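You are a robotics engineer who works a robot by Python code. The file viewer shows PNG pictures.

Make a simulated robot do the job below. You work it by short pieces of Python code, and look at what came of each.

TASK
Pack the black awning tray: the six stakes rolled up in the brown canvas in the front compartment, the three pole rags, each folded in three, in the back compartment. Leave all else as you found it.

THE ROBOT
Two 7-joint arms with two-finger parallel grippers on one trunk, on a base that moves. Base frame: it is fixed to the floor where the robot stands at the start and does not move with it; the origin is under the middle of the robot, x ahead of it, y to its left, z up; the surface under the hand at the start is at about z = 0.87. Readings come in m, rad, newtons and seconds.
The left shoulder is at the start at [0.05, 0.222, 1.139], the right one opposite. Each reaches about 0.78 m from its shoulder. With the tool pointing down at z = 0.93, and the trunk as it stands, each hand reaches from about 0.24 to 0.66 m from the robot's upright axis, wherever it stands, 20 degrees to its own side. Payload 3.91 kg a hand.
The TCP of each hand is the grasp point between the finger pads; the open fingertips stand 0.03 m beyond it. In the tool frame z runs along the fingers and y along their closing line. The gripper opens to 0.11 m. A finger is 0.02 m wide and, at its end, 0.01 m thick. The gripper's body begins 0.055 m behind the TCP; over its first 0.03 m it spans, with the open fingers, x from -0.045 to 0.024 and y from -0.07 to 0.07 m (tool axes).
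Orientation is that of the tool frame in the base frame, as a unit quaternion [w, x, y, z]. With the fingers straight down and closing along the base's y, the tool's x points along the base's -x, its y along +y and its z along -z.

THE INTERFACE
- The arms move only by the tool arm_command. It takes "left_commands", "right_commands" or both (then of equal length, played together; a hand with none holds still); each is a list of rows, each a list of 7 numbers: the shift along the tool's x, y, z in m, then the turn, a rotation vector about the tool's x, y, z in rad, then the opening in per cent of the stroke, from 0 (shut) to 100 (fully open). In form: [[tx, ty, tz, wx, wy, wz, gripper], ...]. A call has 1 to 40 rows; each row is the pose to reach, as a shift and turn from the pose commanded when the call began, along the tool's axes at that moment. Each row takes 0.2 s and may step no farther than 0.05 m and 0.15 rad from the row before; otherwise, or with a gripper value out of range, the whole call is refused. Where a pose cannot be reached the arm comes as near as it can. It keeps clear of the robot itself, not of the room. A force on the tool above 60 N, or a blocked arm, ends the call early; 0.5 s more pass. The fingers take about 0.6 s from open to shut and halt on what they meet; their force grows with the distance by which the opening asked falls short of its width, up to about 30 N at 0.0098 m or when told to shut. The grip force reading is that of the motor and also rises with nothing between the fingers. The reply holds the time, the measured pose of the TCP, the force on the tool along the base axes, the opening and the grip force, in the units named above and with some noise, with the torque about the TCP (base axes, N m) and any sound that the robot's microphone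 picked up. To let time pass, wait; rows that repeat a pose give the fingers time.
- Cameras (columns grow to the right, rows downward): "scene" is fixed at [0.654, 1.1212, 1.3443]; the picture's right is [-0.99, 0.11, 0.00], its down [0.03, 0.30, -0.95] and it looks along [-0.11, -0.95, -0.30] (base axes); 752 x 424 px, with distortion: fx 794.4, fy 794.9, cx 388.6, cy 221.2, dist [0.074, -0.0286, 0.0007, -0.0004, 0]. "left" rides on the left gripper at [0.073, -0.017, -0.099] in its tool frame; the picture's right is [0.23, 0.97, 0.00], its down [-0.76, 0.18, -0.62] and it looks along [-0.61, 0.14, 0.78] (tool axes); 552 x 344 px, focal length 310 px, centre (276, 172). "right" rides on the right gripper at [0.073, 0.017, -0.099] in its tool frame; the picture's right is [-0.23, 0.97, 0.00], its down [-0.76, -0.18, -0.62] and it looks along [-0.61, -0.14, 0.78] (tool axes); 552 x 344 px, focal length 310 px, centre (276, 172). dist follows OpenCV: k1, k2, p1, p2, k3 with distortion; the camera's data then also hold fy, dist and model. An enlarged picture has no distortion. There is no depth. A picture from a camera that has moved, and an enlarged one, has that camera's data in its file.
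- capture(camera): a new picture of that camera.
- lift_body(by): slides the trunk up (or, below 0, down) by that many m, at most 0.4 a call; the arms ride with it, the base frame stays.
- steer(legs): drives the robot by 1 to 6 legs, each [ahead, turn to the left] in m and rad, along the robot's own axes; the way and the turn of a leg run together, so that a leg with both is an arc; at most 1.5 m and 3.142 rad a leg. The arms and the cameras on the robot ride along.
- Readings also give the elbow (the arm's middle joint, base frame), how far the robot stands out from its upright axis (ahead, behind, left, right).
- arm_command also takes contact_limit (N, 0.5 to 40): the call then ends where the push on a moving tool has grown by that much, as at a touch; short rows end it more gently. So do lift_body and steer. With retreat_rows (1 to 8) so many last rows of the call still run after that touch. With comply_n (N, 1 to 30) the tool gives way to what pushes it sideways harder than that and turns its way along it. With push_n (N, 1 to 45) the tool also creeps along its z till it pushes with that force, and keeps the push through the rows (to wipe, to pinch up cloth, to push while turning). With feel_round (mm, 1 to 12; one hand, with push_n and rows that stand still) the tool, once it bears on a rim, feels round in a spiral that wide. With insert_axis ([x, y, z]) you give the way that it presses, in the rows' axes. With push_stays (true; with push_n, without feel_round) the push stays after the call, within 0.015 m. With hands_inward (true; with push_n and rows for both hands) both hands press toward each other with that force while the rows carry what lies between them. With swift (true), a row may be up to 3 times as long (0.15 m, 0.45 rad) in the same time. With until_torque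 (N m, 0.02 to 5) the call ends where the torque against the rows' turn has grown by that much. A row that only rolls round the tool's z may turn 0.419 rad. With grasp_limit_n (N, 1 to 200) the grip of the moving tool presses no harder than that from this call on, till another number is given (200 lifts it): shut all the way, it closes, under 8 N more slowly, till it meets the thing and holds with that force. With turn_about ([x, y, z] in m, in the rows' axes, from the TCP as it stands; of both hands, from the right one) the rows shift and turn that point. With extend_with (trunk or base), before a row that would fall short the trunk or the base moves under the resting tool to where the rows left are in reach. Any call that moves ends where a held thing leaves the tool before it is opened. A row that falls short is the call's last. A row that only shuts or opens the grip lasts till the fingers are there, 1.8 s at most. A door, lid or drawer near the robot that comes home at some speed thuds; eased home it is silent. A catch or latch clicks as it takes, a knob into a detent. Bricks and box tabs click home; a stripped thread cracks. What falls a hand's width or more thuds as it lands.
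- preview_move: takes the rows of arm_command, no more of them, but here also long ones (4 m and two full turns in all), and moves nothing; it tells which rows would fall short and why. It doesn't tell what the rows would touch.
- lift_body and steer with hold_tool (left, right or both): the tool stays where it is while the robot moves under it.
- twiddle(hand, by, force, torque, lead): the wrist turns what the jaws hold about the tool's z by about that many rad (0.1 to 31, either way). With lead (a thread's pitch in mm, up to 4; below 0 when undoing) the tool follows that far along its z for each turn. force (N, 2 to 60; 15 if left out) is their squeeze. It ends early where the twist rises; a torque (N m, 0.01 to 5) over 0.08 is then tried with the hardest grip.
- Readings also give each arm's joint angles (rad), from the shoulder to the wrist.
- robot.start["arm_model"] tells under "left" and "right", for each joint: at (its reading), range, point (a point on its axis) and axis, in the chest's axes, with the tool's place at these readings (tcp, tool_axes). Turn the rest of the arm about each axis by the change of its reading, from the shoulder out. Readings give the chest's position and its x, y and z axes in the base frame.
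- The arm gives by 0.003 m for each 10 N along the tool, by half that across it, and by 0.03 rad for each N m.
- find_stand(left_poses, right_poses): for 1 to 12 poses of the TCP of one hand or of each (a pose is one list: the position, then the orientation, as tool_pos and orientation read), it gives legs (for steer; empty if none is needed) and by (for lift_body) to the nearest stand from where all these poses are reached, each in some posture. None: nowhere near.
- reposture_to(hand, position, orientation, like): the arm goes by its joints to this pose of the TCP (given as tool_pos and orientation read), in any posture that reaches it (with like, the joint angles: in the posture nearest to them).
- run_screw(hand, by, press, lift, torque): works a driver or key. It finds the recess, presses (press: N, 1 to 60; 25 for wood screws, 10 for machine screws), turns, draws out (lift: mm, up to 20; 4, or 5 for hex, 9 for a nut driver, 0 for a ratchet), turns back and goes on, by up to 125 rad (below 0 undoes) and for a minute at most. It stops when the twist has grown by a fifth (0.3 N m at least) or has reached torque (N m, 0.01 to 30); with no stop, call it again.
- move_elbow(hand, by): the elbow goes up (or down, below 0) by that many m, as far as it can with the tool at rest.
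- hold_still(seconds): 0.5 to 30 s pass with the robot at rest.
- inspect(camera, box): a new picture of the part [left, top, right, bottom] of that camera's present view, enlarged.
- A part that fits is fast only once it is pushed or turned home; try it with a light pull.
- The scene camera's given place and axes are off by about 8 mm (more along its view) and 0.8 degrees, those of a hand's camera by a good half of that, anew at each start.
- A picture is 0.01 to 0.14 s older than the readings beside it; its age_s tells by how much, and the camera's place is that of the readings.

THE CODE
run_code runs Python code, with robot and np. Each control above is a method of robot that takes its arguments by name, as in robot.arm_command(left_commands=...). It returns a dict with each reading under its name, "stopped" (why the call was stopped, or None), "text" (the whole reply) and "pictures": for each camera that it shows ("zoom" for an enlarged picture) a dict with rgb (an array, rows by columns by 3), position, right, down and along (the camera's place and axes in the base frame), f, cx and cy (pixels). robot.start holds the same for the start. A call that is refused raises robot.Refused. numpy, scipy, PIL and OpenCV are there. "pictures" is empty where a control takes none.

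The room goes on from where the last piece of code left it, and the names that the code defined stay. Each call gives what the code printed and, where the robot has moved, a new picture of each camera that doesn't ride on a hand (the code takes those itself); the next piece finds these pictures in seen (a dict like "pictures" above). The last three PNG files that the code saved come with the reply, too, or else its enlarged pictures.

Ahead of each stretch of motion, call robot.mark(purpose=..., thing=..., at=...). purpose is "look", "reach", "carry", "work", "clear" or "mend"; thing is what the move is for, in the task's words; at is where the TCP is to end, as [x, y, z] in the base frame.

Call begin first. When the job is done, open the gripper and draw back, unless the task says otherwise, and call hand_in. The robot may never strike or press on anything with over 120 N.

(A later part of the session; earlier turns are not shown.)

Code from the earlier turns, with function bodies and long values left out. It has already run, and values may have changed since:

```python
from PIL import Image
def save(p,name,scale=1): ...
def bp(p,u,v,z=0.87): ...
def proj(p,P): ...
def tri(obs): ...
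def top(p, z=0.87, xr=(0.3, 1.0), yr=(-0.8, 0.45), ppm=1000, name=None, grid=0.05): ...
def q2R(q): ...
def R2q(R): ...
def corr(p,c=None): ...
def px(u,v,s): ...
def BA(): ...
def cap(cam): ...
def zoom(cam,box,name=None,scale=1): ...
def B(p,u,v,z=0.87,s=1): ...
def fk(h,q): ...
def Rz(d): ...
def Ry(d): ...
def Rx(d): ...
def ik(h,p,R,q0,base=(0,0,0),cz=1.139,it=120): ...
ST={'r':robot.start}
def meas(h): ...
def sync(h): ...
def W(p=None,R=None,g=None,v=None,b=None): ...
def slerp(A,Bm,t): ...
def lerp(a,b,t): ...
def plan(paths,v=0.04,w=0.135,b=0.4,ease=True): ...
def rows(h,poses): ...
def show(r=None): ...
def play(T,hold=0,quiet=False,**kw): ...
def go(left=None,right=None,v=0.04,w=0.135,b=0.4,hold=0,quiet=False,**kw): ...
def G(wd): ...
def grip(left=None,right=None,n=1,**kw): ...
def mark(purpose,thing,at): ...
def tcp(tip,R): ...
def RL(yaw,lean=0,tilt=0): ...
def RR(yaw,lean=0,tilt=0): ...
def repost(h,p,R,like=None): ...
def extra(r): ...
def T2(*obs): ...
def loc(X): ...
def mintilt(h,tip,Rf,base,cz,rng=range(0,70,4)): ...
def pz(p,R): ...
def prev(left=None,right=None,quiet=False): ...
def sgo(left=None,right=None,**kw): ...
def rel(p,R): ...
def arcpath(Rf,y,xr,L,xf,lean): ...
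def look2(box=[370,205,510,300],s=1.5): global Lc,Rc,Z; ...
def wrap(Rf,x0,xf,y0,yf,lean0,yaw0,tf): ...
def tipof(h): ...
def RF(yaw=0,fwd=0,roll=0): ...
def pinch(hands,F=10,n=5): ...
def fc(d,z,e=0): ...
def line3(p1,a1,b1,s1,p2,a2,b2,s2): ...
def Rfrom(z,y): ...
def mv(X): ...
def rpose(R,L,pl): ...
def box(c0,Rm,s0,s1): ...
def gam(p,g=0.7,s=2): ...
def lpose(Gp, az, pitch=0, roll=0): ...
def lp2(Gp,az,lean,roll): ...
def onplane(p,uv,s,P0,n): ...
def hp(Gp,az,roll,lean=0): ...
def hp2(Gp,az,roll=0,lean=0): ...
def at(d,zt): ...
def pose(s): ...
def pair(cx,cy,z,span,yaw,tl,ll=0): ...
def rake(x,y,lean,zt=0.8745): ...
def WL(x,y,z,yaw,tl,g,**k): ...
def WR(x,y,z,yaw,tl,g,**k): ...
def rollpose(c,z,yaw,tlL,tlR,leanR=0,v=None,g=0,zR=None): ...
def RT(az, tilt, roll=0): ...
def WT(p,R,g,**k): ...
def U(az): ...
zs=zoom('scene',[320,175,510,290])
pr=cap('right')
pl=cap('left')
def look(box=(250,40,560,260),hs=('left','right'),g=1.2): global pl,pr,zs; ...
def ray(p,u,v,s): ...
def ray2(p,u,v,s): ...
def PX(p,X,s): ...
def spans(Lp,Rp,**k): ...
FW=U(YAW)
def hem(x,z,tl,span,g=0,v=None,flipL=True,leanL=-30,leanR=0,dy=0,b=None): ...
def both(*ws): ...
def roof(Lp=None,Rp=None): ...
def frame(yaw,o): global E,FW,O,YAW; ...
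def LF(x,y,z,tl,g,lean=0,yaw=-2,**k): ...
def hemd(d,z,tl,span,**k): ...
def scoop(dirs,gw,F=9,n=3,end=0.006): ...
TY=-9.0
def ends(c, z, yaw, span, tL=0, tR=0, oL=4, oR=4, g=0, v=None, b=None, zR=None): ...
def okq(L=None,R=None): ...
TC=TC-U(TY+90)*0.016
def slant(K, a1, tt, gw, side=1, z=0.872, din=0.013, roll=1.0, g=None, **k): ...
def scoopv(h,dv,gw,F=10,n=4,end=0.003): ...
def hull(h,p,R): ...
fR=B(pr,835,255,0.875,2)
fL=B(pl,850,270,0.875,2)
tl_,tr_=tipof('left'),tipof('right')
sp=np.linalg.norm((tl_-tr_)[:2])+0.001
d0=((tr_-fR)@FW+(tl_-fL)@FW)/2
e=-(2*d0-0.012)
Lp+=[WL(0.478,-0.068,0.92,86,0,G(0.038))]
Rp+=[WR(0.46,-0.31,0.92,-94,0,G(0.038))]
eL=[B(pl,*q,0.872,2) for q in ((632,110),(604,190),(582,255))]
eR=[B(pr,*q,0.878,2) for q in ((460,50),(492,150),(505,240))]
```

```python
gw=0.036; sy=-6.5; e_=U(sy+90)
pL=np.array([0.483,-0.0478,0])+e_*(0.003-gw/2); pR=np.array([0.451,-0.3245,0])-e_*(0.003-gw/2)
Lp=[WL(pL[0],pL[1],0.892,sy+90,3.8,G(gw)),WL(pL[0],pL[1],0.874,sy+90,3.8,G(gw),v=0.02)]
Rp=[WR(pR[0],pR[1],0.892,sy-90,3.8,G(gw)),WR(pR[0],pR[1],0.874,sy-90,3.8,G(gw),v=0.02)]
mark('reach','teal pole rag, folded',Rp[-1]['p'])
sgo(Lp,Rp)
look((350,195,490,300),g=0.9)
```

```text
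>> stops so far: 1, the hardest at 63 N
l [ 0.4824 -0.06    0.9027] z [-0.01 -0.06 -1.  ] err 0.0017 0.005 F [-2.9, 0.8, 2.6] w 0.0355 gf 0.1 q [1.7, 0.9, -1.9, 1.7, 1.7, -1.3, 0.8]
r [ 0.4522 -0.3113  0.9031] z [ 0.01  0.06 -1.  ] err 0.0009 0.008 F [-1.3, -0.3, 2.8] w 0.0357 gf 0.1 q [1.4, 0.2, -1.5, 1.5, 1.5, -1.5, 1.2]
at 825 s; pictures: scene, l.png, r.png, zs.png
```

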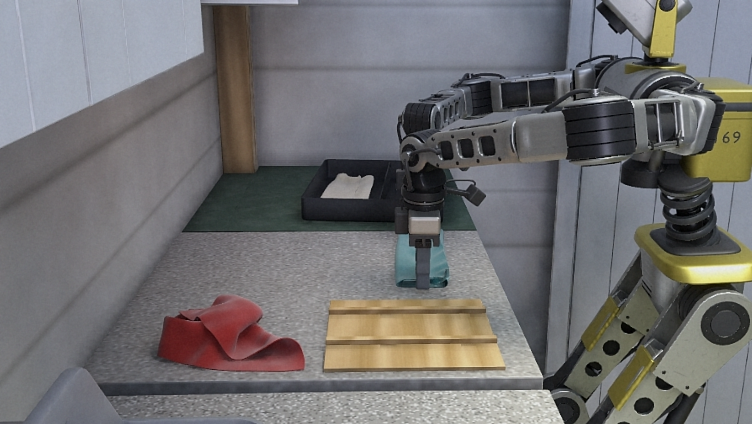

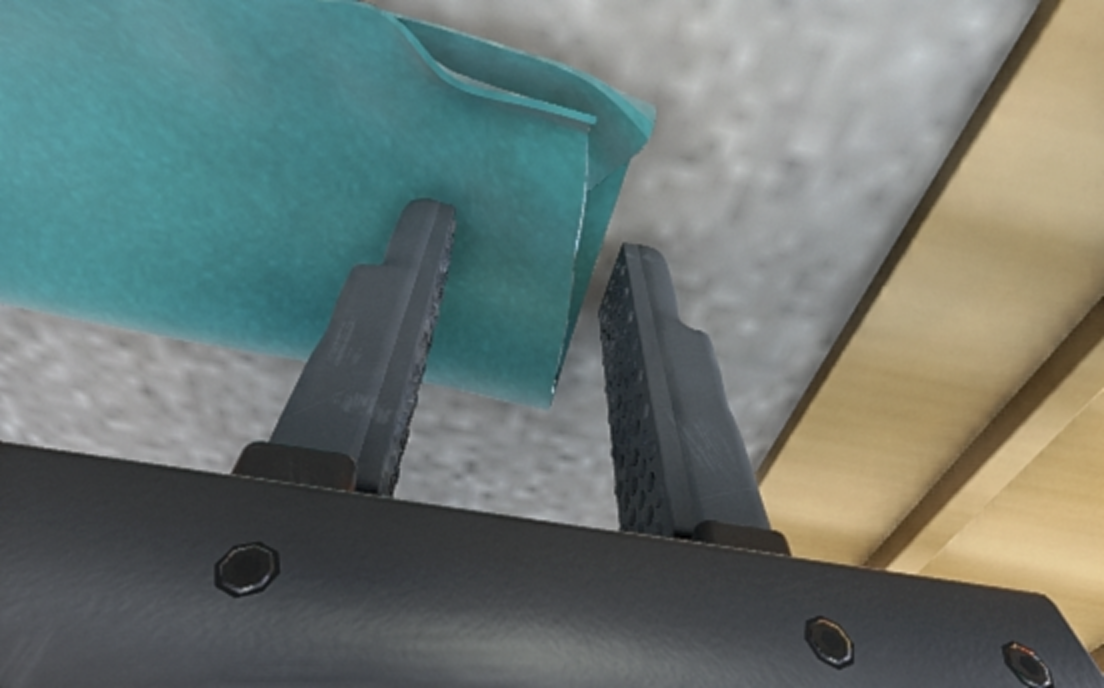

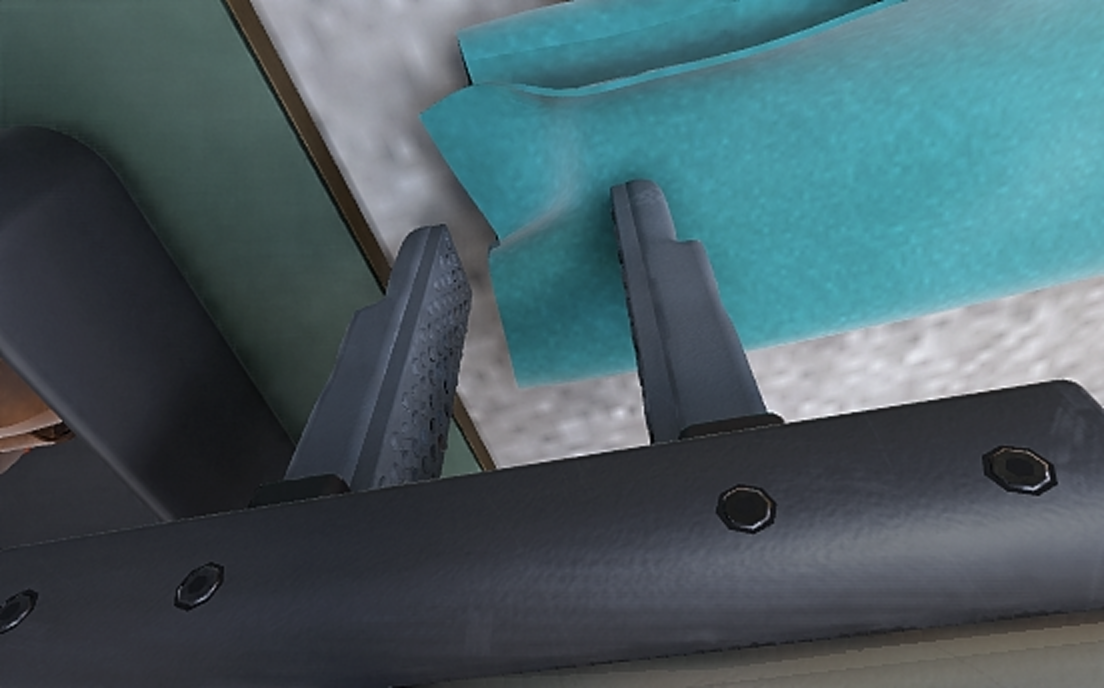

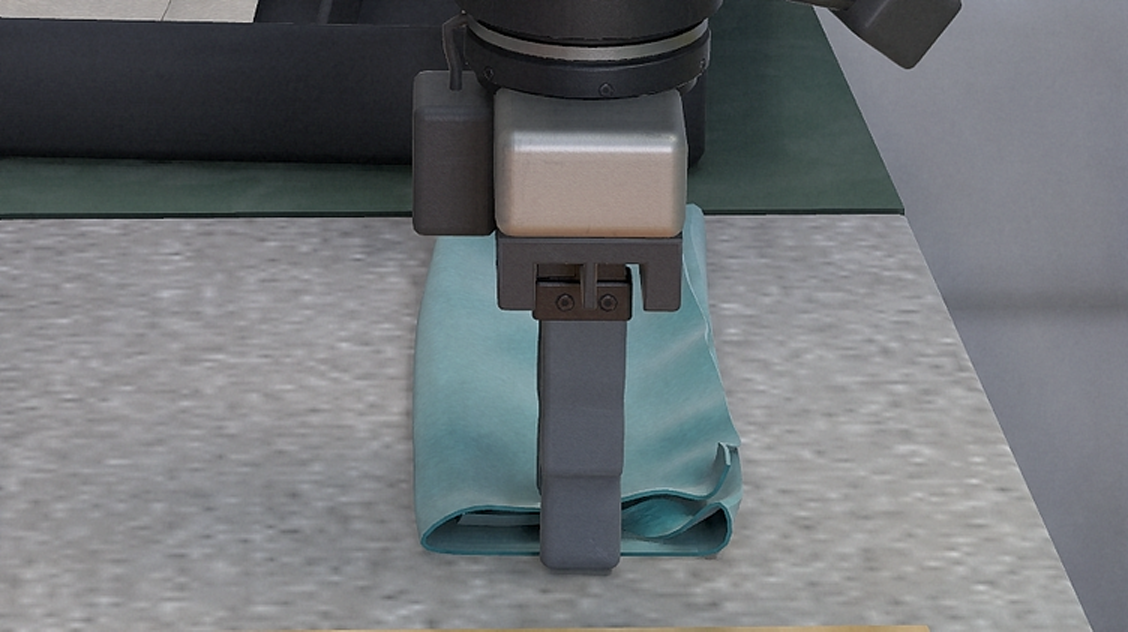

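```python
scoop({'left':-e_,'right':e_},gw)
r=ST['r']; assert r['left_gripper_width']>0.0015 and r['right_gripper_width']>0.0015
look((350,195,490,300),g=0.9)
print(np.linalg.norm(tipof('left')-tipof('right')))
```

```text
>> stops so far: 1, the hardest at 63 N
l [ 0.481  -0.0752  0.9017] z [ 0.   -0.07 -1.  ] err 0.0033 0.008 F [-0.4, 2.9, 10.9] w 0.006 gf 8.3 q [1.7, 0.9, -1.9, 1.7, 1.7, -1.3, 0.8]
r [ 0.4541 -0.2964  0.9027] z [ 0.02  0.06 -1.  ] err 0.0025 0.011 F [-1.2, -4.2, 8.1] w 0.0085 gf 11.1 q [1.4, 0.2, -1.5, 1.4, 1.4, -1.5, 1.2]
0.21848065497039917
at 827 s; pictures: scene, l.png, r.png, zs.png
```

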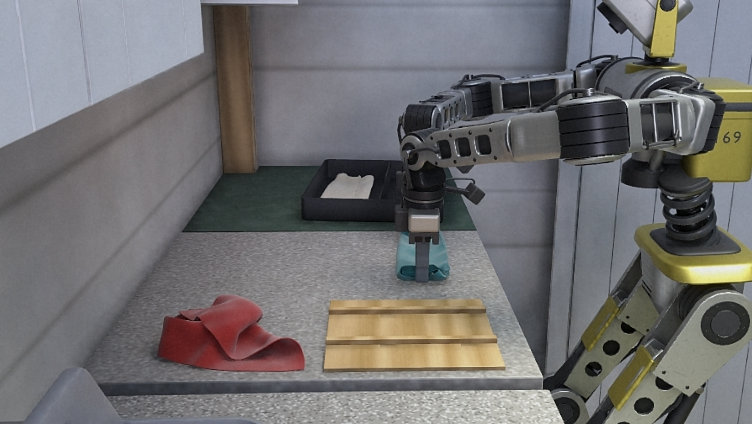

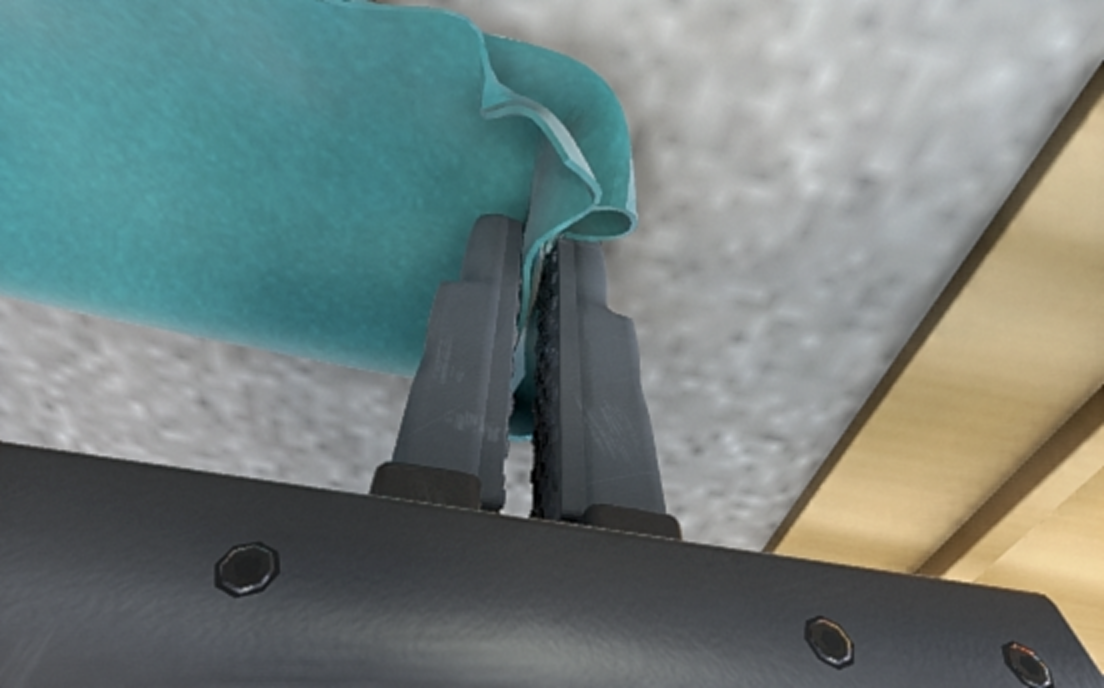

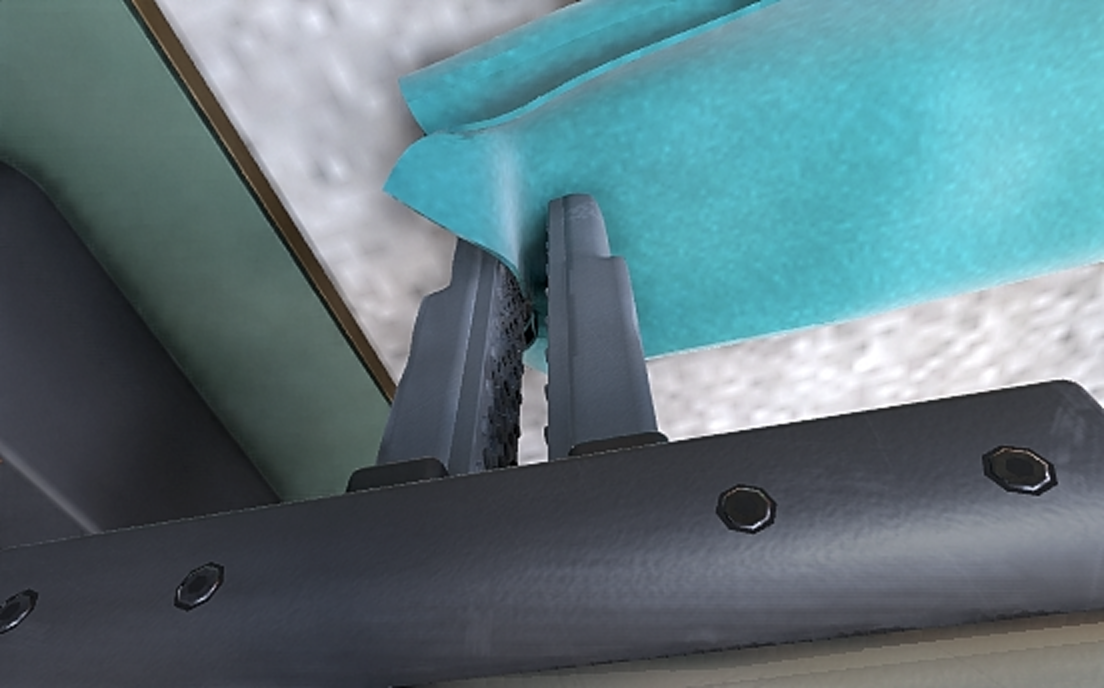

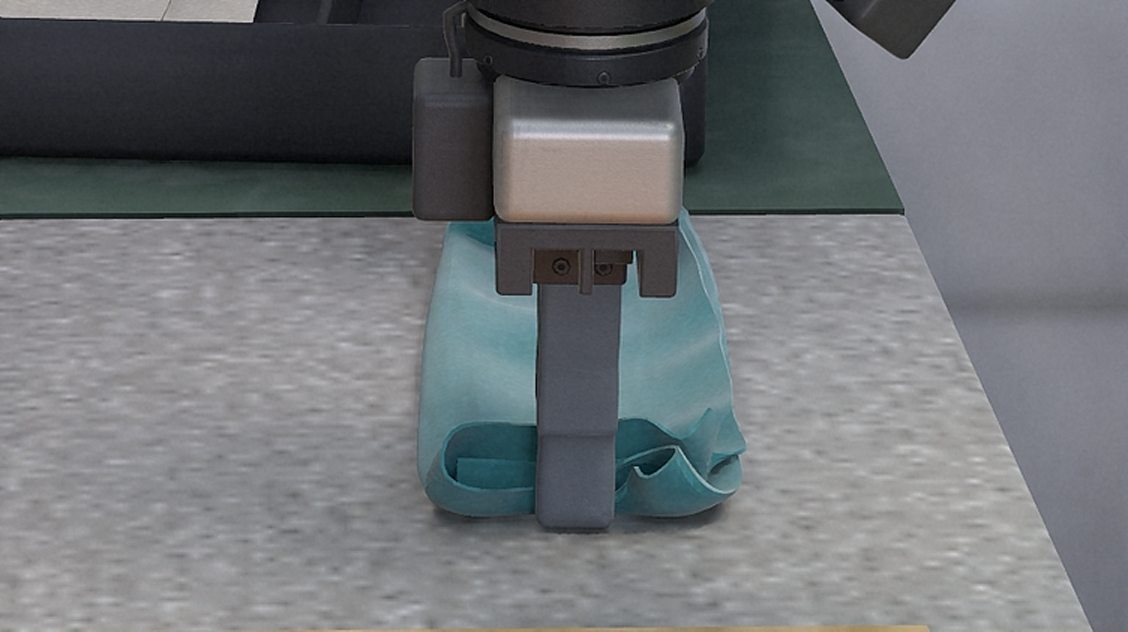

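```python
c0=(tipof('left')+tipof('right'))/2; sp=0.221
ct=TC-U(TY)*0.024+U(TY+90)*0.002
mark('carry','teal pole rag, folded',ends(ct,0.895,TY,sp,18,4,8,-2)[1]['p'])
l_,r_=both(ends(c0,0.90,-6.8,sp,0,0,6,6,v=0.025),ends(c0+[0.008,-0.008,0],0.975,-7,sp+0.004,2,0,10,8))
sgo(l_,r_); sync('left'); sync('right')
look((340,140,500,300),g=0.9)
```

```text
>> stops so far: 1, the hardest at 63 N
l [ 0.4888 -0.0771  1.0033] z [ 0.01 -0.18 -0.98] err 0.0012 0.004 F [-2.8, 0.0, -0.4] w 0.0053 gf 4.5 q [1.9, 1.0, -1.8, 1.7, 1.9, -1.4, 0.7]
r [ 0.4605 -0.3096  1.0031] z [ 0.02  0.14 -0.99] err 0.0018 0.007 F [-2.1, -1.3, -2.4] w 0.0032 gf 29.9 q [1.6, 0.2, -1.4, 1.5, 1.6, -1.6, 1.2]
at 829 s; pictures: scene, l.png, r.png, zs.png
```

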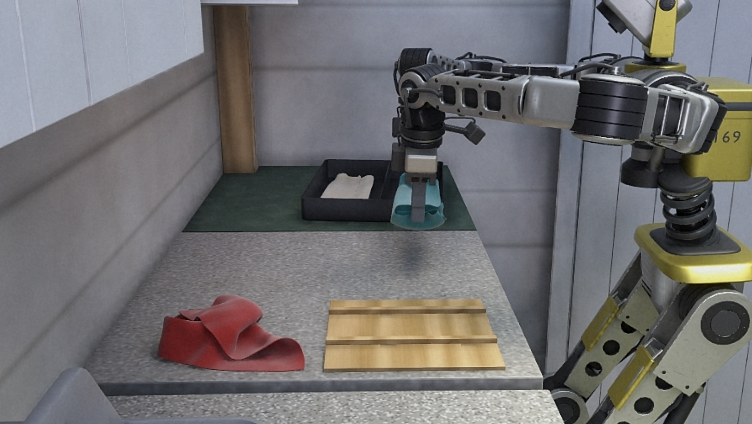

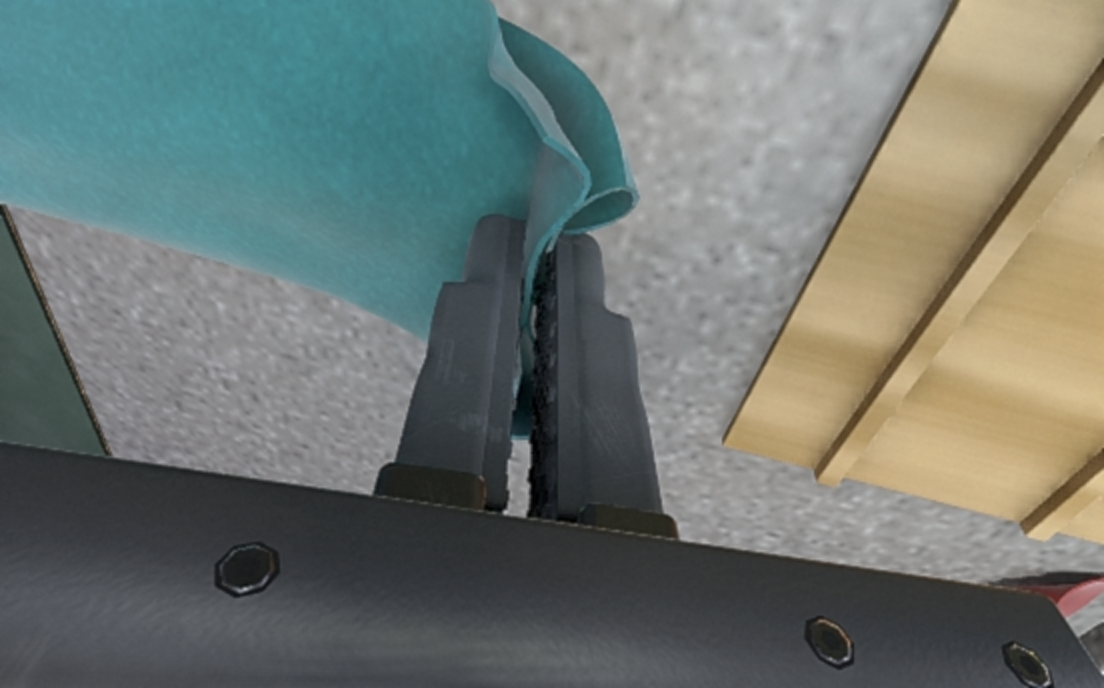

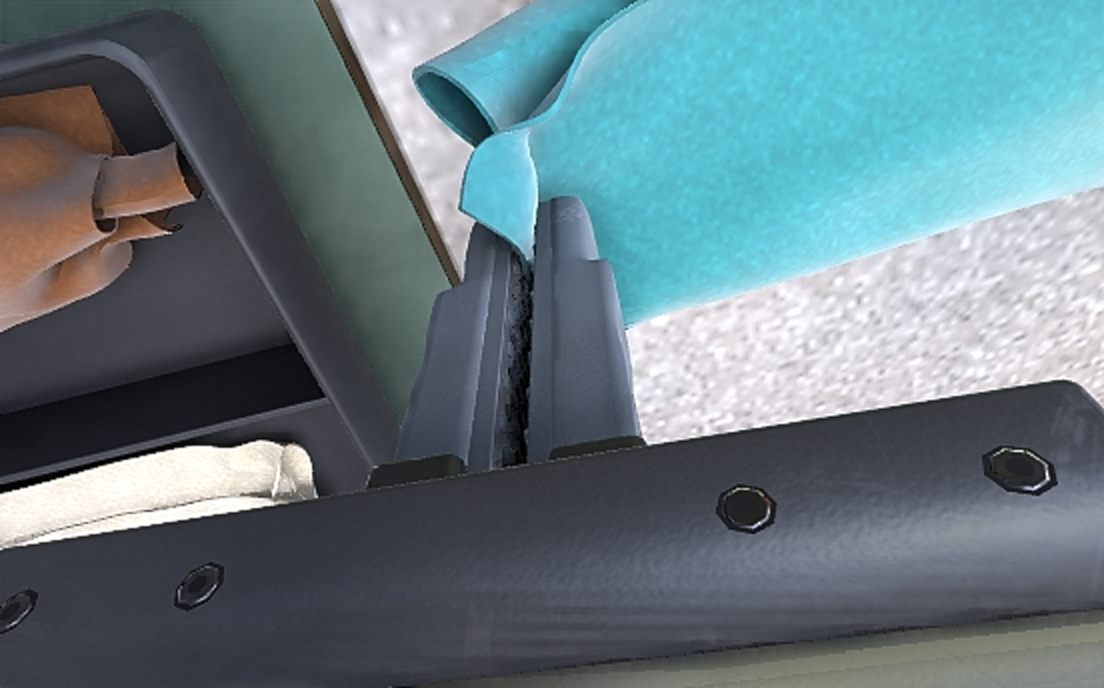

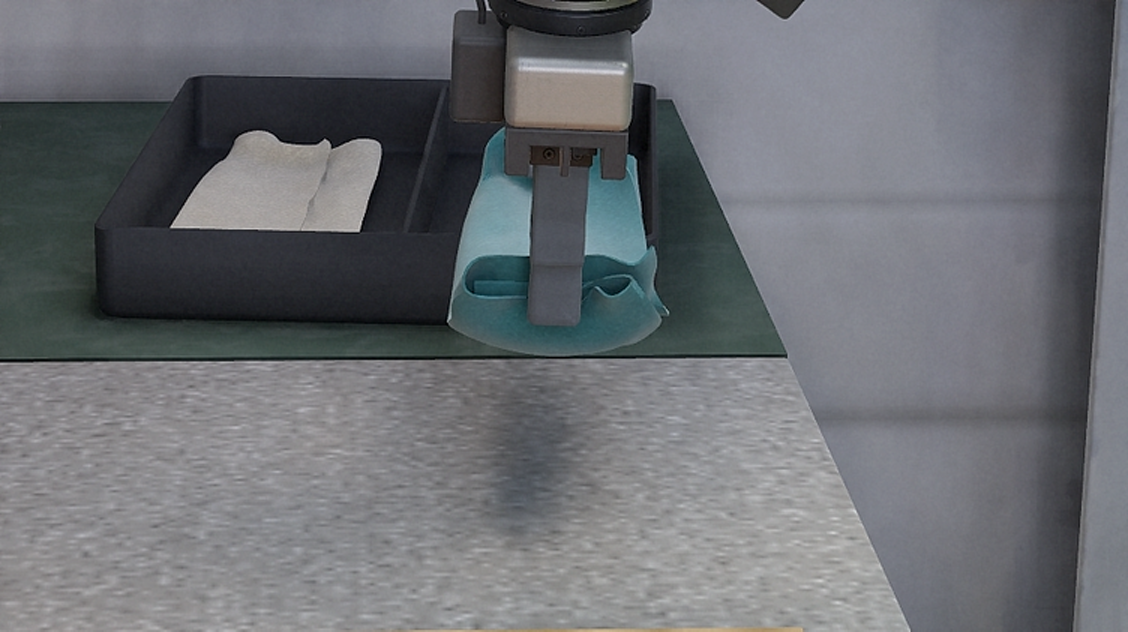

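```python
sp=0.227
Lp,Rp=both(ends(c0+[0.035,-0.12,0],0.992,-7.5,sp,7,1,10,6),ends(ct+[-0.004,0.03,0],0.988,TY,sp,18,3,9,-1),ends(ct,0.945,TY,sp,19,4,9,-3))
Lf,Rf=both(ends(ct+U(TY)*0.002,0.895,TY,sp,19,4,9,-3,v=0.015))
assert okq(Lp+Lf,Rp+Rf); roof(Lp+Lf,Rp+Rf)
sgo(Lp,Rp)
look((280,100,480,240),g=0.8)
print(ST['r']['right_elbow'])
```

```text
left max x above 1.275: 0.000  max z beyond 0.55: 1.205  min z of body 0.956
right max x above 1.275: 0.000  max z beyond 0.55: 1.239  min z of body 0.974
>> stops so far: 1, the hardest at 63 N
l [ 0.553  -0.4677  0.9713] z [ 0.3  -0.2  -0.94] err 0.0018 0.006 F [-2.9, -1.7, 1.1] w 0.0053 gf 4.9 q [1.7, -0.3, -1.8, 0.6, 1.7, -1.2, 1.0]
r [ 0.5246 -0.6954  0.9739] z [ 0.05 -0.06 -1.  ] err 0.0010 0.008 F [-0.1, 2.0, 2.2] w 0.0032 gf 30.2 q [1.6, 0.8, -1.4, 1.0, 1.4, -1.6, 0.3]
[0.227, -0.704, 1.135]
at 832 s; pictures: scene, l.png, r.png, zs.png
```

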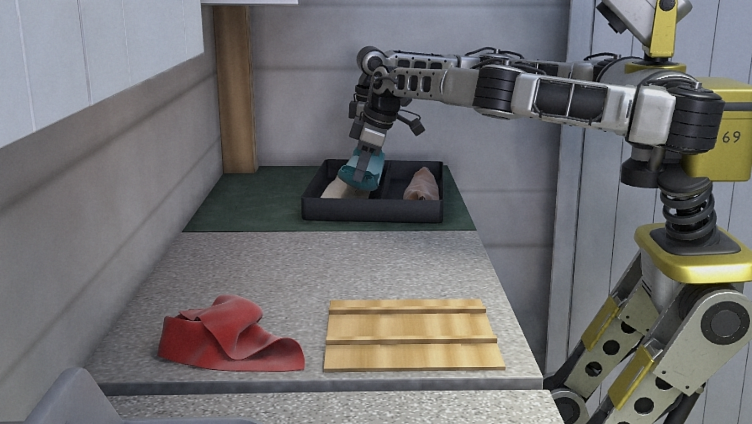

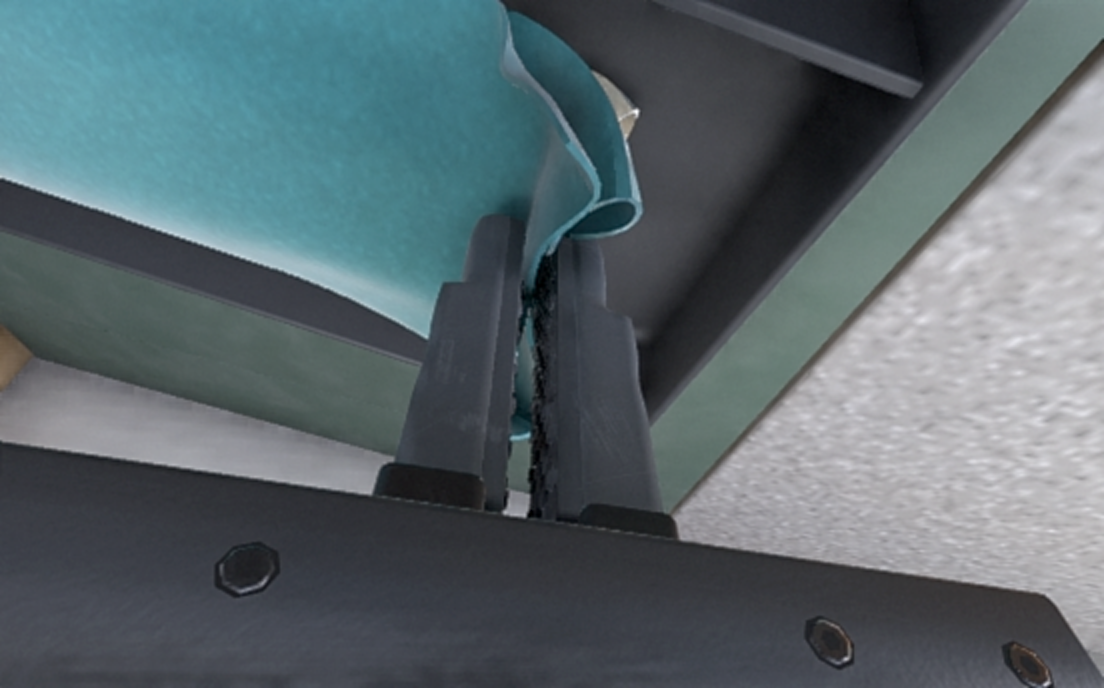

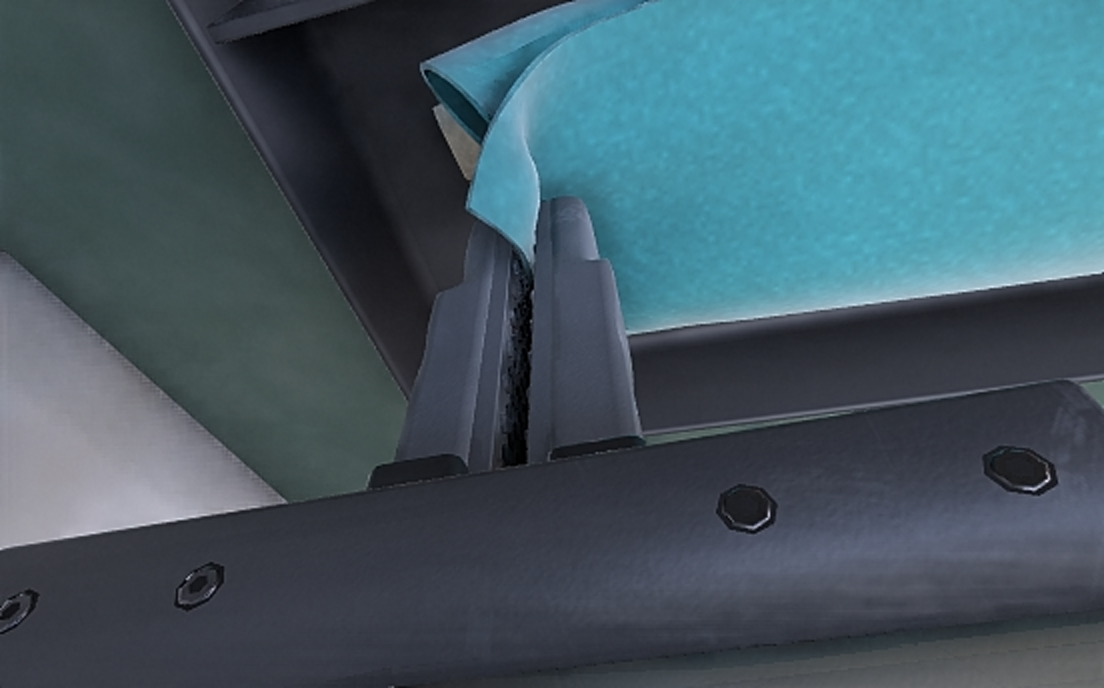

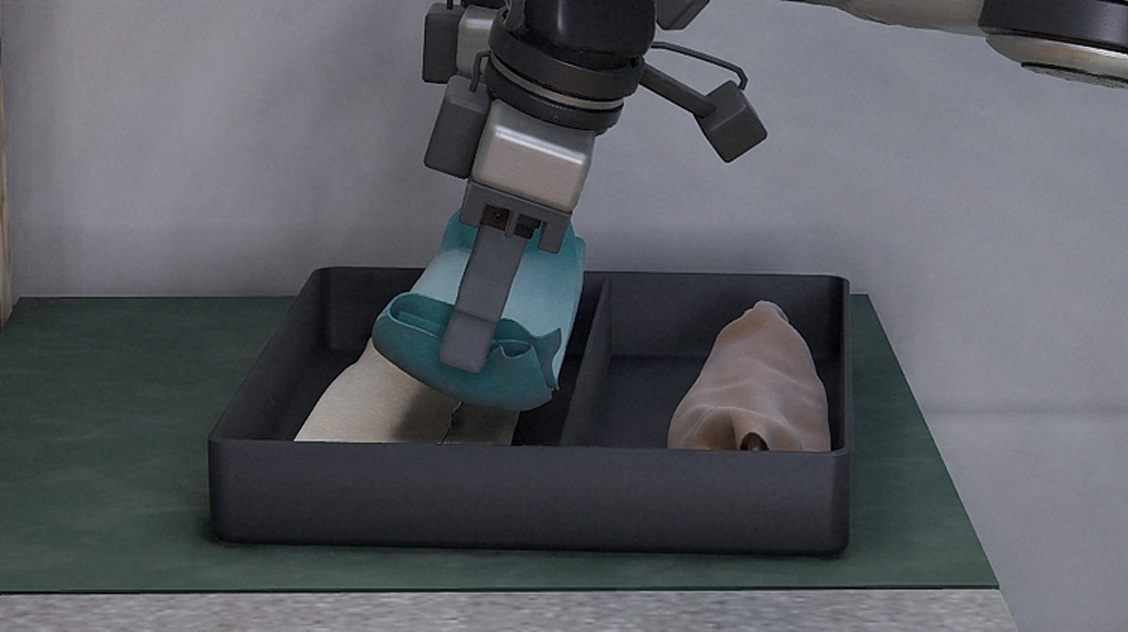

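```python
ct2=ct+U(TY)*0.003
Lf,Rf=both(ends(ct2,0.893,TY,sp+0.002,19,4,9,-3,v=0.018,zR=0.891))
sgo(Lf,Rf)
mark('clear','teal pole rag, folded',ends(ct2,0.97,TY,0.26,19,4,9,-3)[1]['p'])
Lp,Rp=both(ends(ct2,0.895,TY,0.24,19,4,8,-3,zR=0.893,g=G(0.017),v=0.012,b=0.2),
           ends(ct2,0.892,TY,0.268,20,4,6,-3,zR=0.889,g=G(0.017),v=0.015,b=0.1),
           ends(ct2-U(TY)*0.008,0.965,TY,0.258,19,4,8,-3,g=G(0.02)))
sgo(Lp,Rp)
look((280,120,480,240),g=0.8)
```

```text
>> stops so far: 1, the hardest at 63 N
l [ 0.5567 -0.4668  0.9197] z [ 0.3  -0.2  -0.93] err 0.0015 0.005 F [-0.1, -2.5, 1.9] w 0.0053 gf 5.0 q [1.6, -0.3, -1.8, 0.6, 1.6, -1.1, 0.9]
r [ 0.5268 -0.696   0.9203] z [ 0.06 -0.06 -1.  ] err 0.0011 0.008 F [-0.4, 3.9, 2.3] w 0.0032 gf 29.5 q [1.5, 0.8, -1.4, 1.0, 1.4, -1.5, 0.3]
>> stops so far: 1, the hardest at 63 N
l [ 0.5501 -0.452   0.9923] z [ 0.3  -0.17 -0.94] err 0.0010 0.008 F [-1.8, 0.9, -1.9] w 0.0203 gf 0.1 q [1.7, -0.3, -1.8, 0.7, 1.7, -1.2, 1.0]
r [ 0.5163 -0.7096  0.9942] z [ 0.06 -0.06 -1.  ] err 0.0011 0.006 F [-1.3, -2.3, 0.1] w 0.0203 gf 0.0 q [1.6, 0.8, -1.4, 1.0, 1.4, -1.7, 0.3]
at 834 s; pictures: scene, l.png, r.png, zs.png
```

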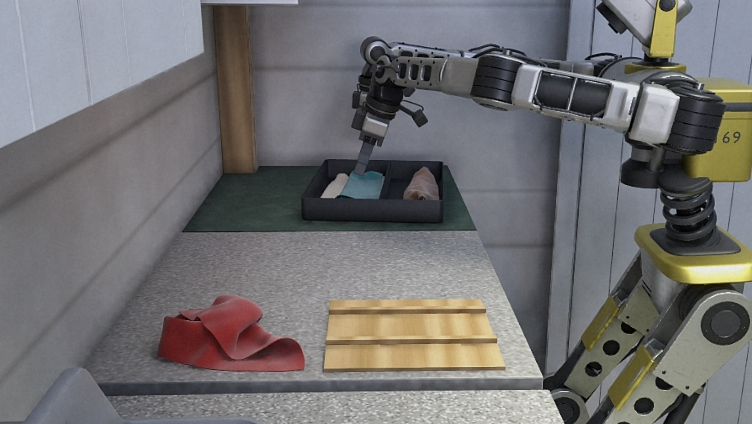

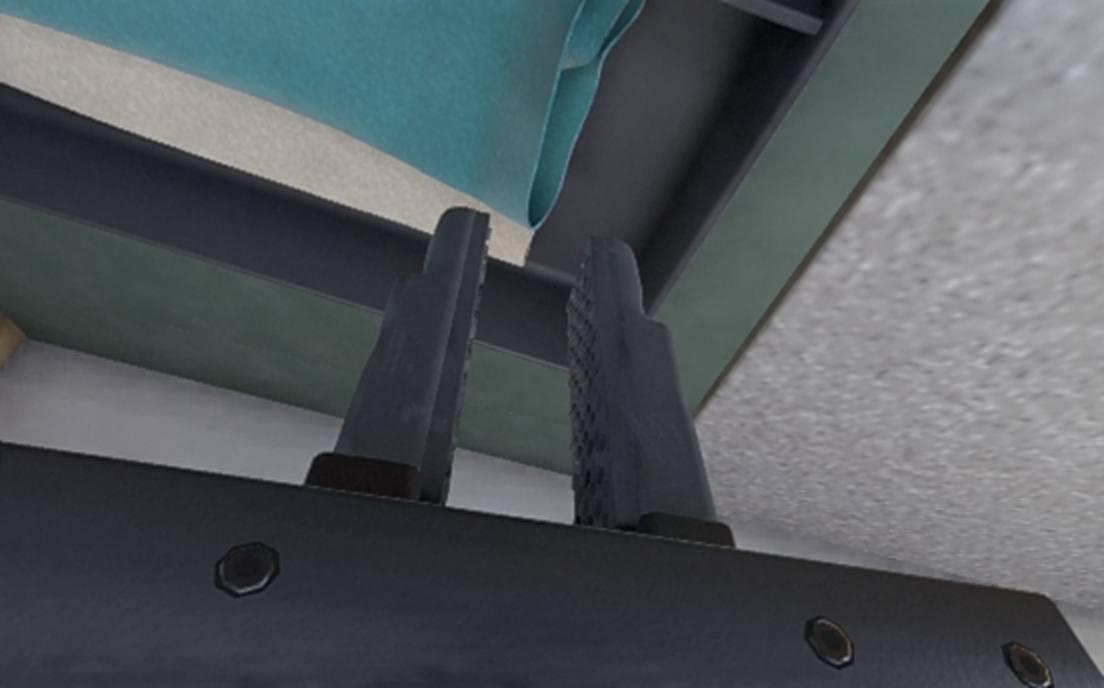

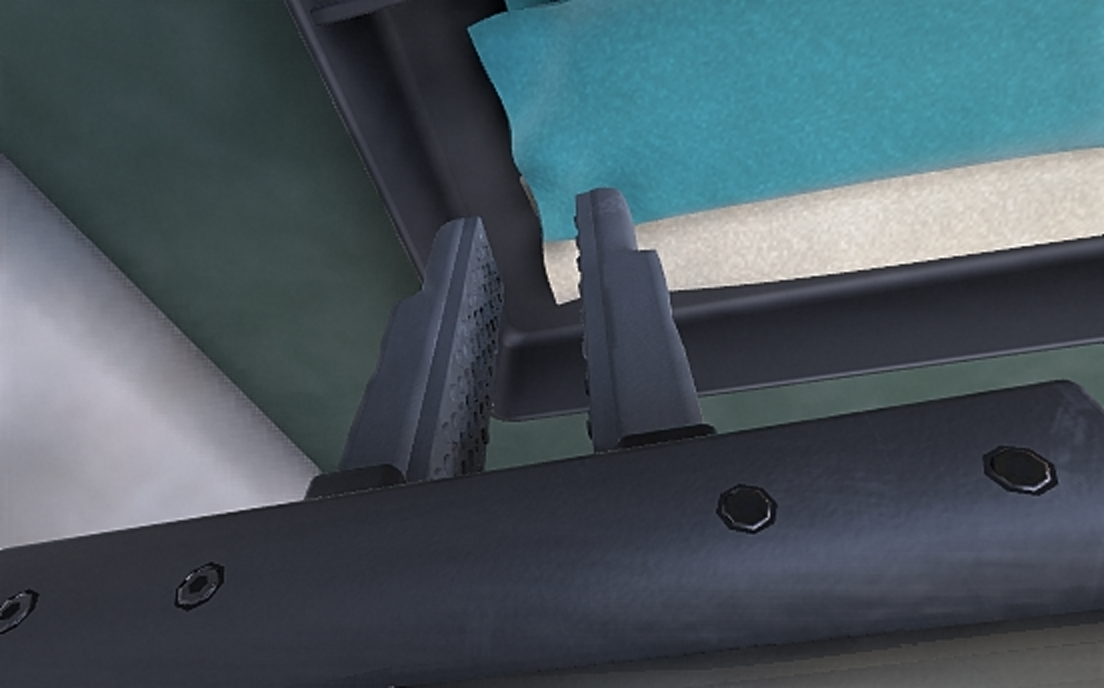

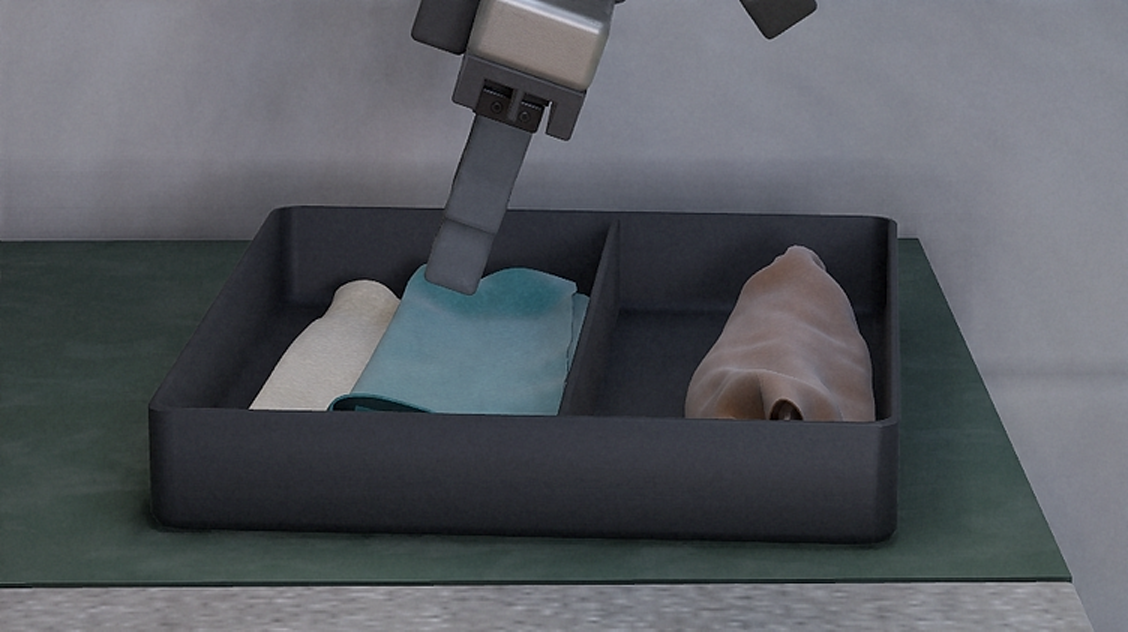

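```python
def TF(X): X=np.array(X); return np.round([(X-TC)@U(TY),(X-TC)@U(TY+90),X[2]],4)
X=T2((pl,532,229,2),(zs,331,406,1.5)); print(X,TF(X[0]))
X=T2((pr,468,30,2),(zs,577,281,1.5)); print(X,TF(X[0]))
X=T2((pr,543,240,2),(zs,412,272,1.5)); print(X,TF(X[0]))
X=T2((pr,557,304,2),(zs,337,288,1.5)); print(X,TF(X[0]))
z2=zoom('scene',[315,165,395,210]); Image.fromarray(gam(z2,0.8,1.5)).save('z2.png')
z3=zoom('left',[190,0,370,150]); Image.fromarray(gam(z3,0.8,2)).save('z3.png')
```

```text
(array([ 0.6065, -0.4677,  0.906 ]), array([0.0021, 0.0021])) [0.0193 0.1277 0.906 ]
(array([ 0.486 , -0.7246,  0.8896]), array([0.0013, 0.0013])) [-0.0596 -0.1449  0.8896]
(array([ 0.5592, -0.7317,  0.8932]), array([0.0001, 0.0001])) [ 0.0138 -0.1405  0.8932]
(array([ 0.5937, -0.7407,  0.8848]), array([0.0008, 0.0008])) [ 0.0493 -0.144   0.8848]
at 834 s; pictures: z2.png, z3.png
```

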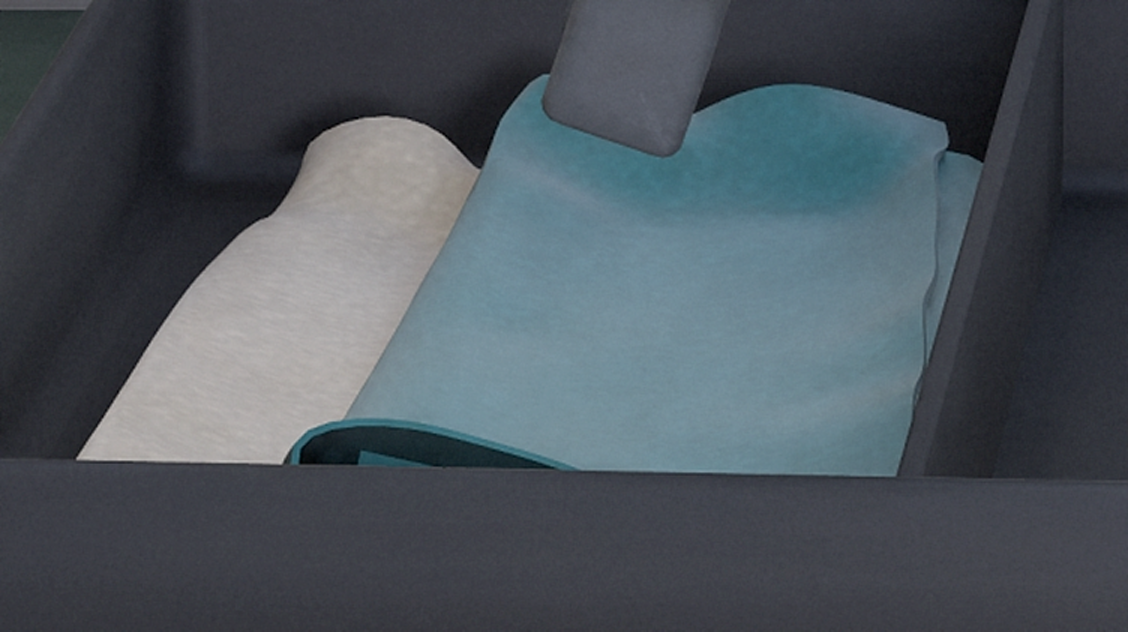

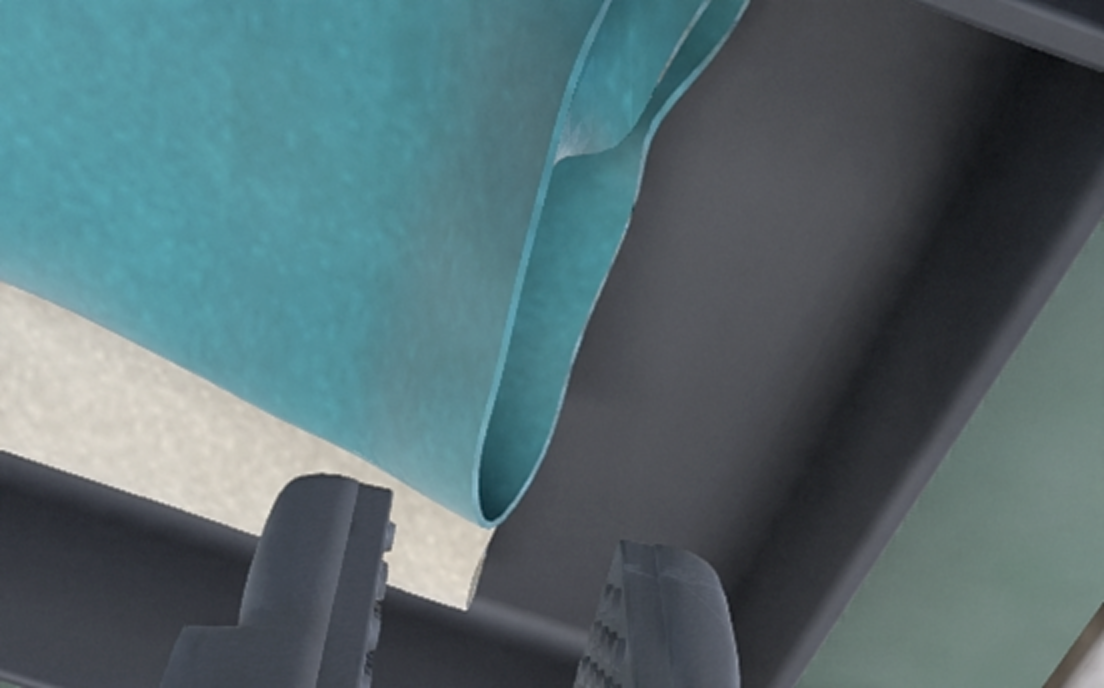

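```python
z2=zoom('scene',[150,285,330,385]); Image.fromarray(gam(z2,0.8,1.5)).save('z2.png')
z3=zoom('scene',[240,325,325,380]); Image.fromarray(gam(z3,0.8,1.5)).save('z3.png')
```

```text
at 834 s; pictures: z2.png, z3.png
```

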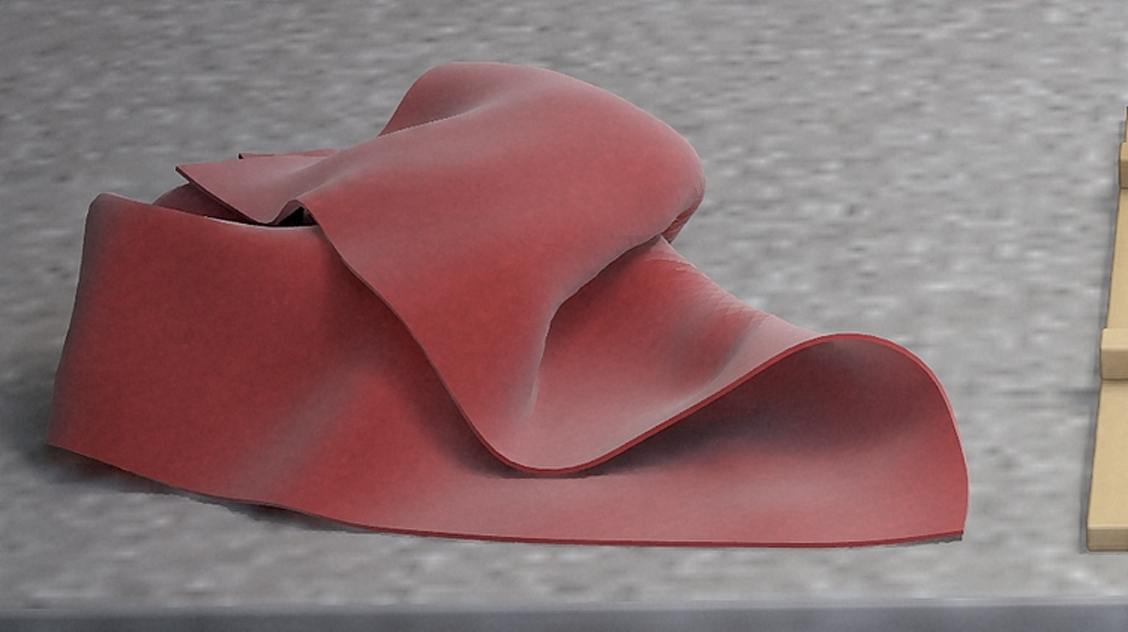

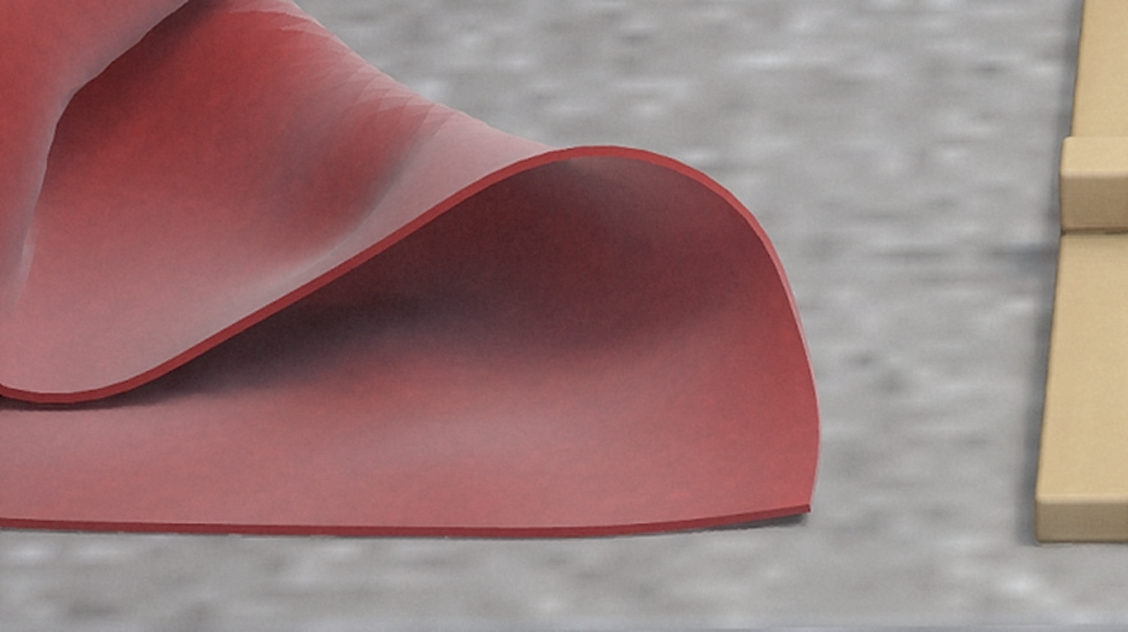

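```python
K=B(z3,810,509,0.873,1.5); print(K,B(z3,500,531,0.872,1.5),B(z3,100,525,0.872,1.5))
a1=1; tt=33; gw=0.026
hov=slant(K-U(a1)*0.02,a1,tt,gw,side=-1,z=0.93); fin=slant(K,a1,tt,gw,side=-1,z=0.8725)
Lp=[WL(0.57,-0.30,1.0,84,3,G(gw),lean=22),WL(0.62,0.08,1.0,89,0,G(gw),lean=28),hov]
Rp=[WR(0.48,-0.60,1.01,-78,0,G(0.03),lean=14),WR(0.45,-0.42,1.025,-48,0,G(0.036),lean=38),WR(0.435,-0.31,1.01,-40,0,G(0.036),lean=56)]
assert okq(Lp+[fin],Rp+[W()]); roof(Lp+[fin],Rp+[W()])
mark('reach','red pole rag',fin['p'])
sgo(Lp,Rp,v=0.045)
look((200,270,380,385),('left',),g=0.8)
print(ST['r']['right_elbow'],ST['r']['left_elbow'])
```

```text
[0.6688 0.2167 0.873 ] [0.7022 0.2168 0.872 ] [0.7454 0.2114 0.872 ]
left max x above 1.275: 0.000  max z beyond 0.55: 1.237  min z of body 0.927
right max x above 1.275: 0.440  max z beyond 0.55: 1.189  min z of body 0.998
>> stops so far: 1, the hardest at 63 N
l [0.6534 0.2065 0.9612] z [ 0.54  0.   -0.84] err 0.0009 0.006 F [-2.0, 1.0, -0.4] w 0.0262 gf 0.1 q [1.7, 1.1, -1.9, 1.0, 1.8, -0.9, 0.0]
r [ 0.4189 -0.3283  1.0265] z [ 0.53  0.63 -0.56] err 0.0008 0.003 F [0.0, -3.8, 1.7] w 0.0343 gf 0.1 q [1.3, 0.8, -1.3, 2.2, 1.1, -0.8, 0.5]
[0.211, -0.713, 1.084] [0.264, 0.185, 1.153]
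at 838 s; pictures: scene, l.png, zs.png
```

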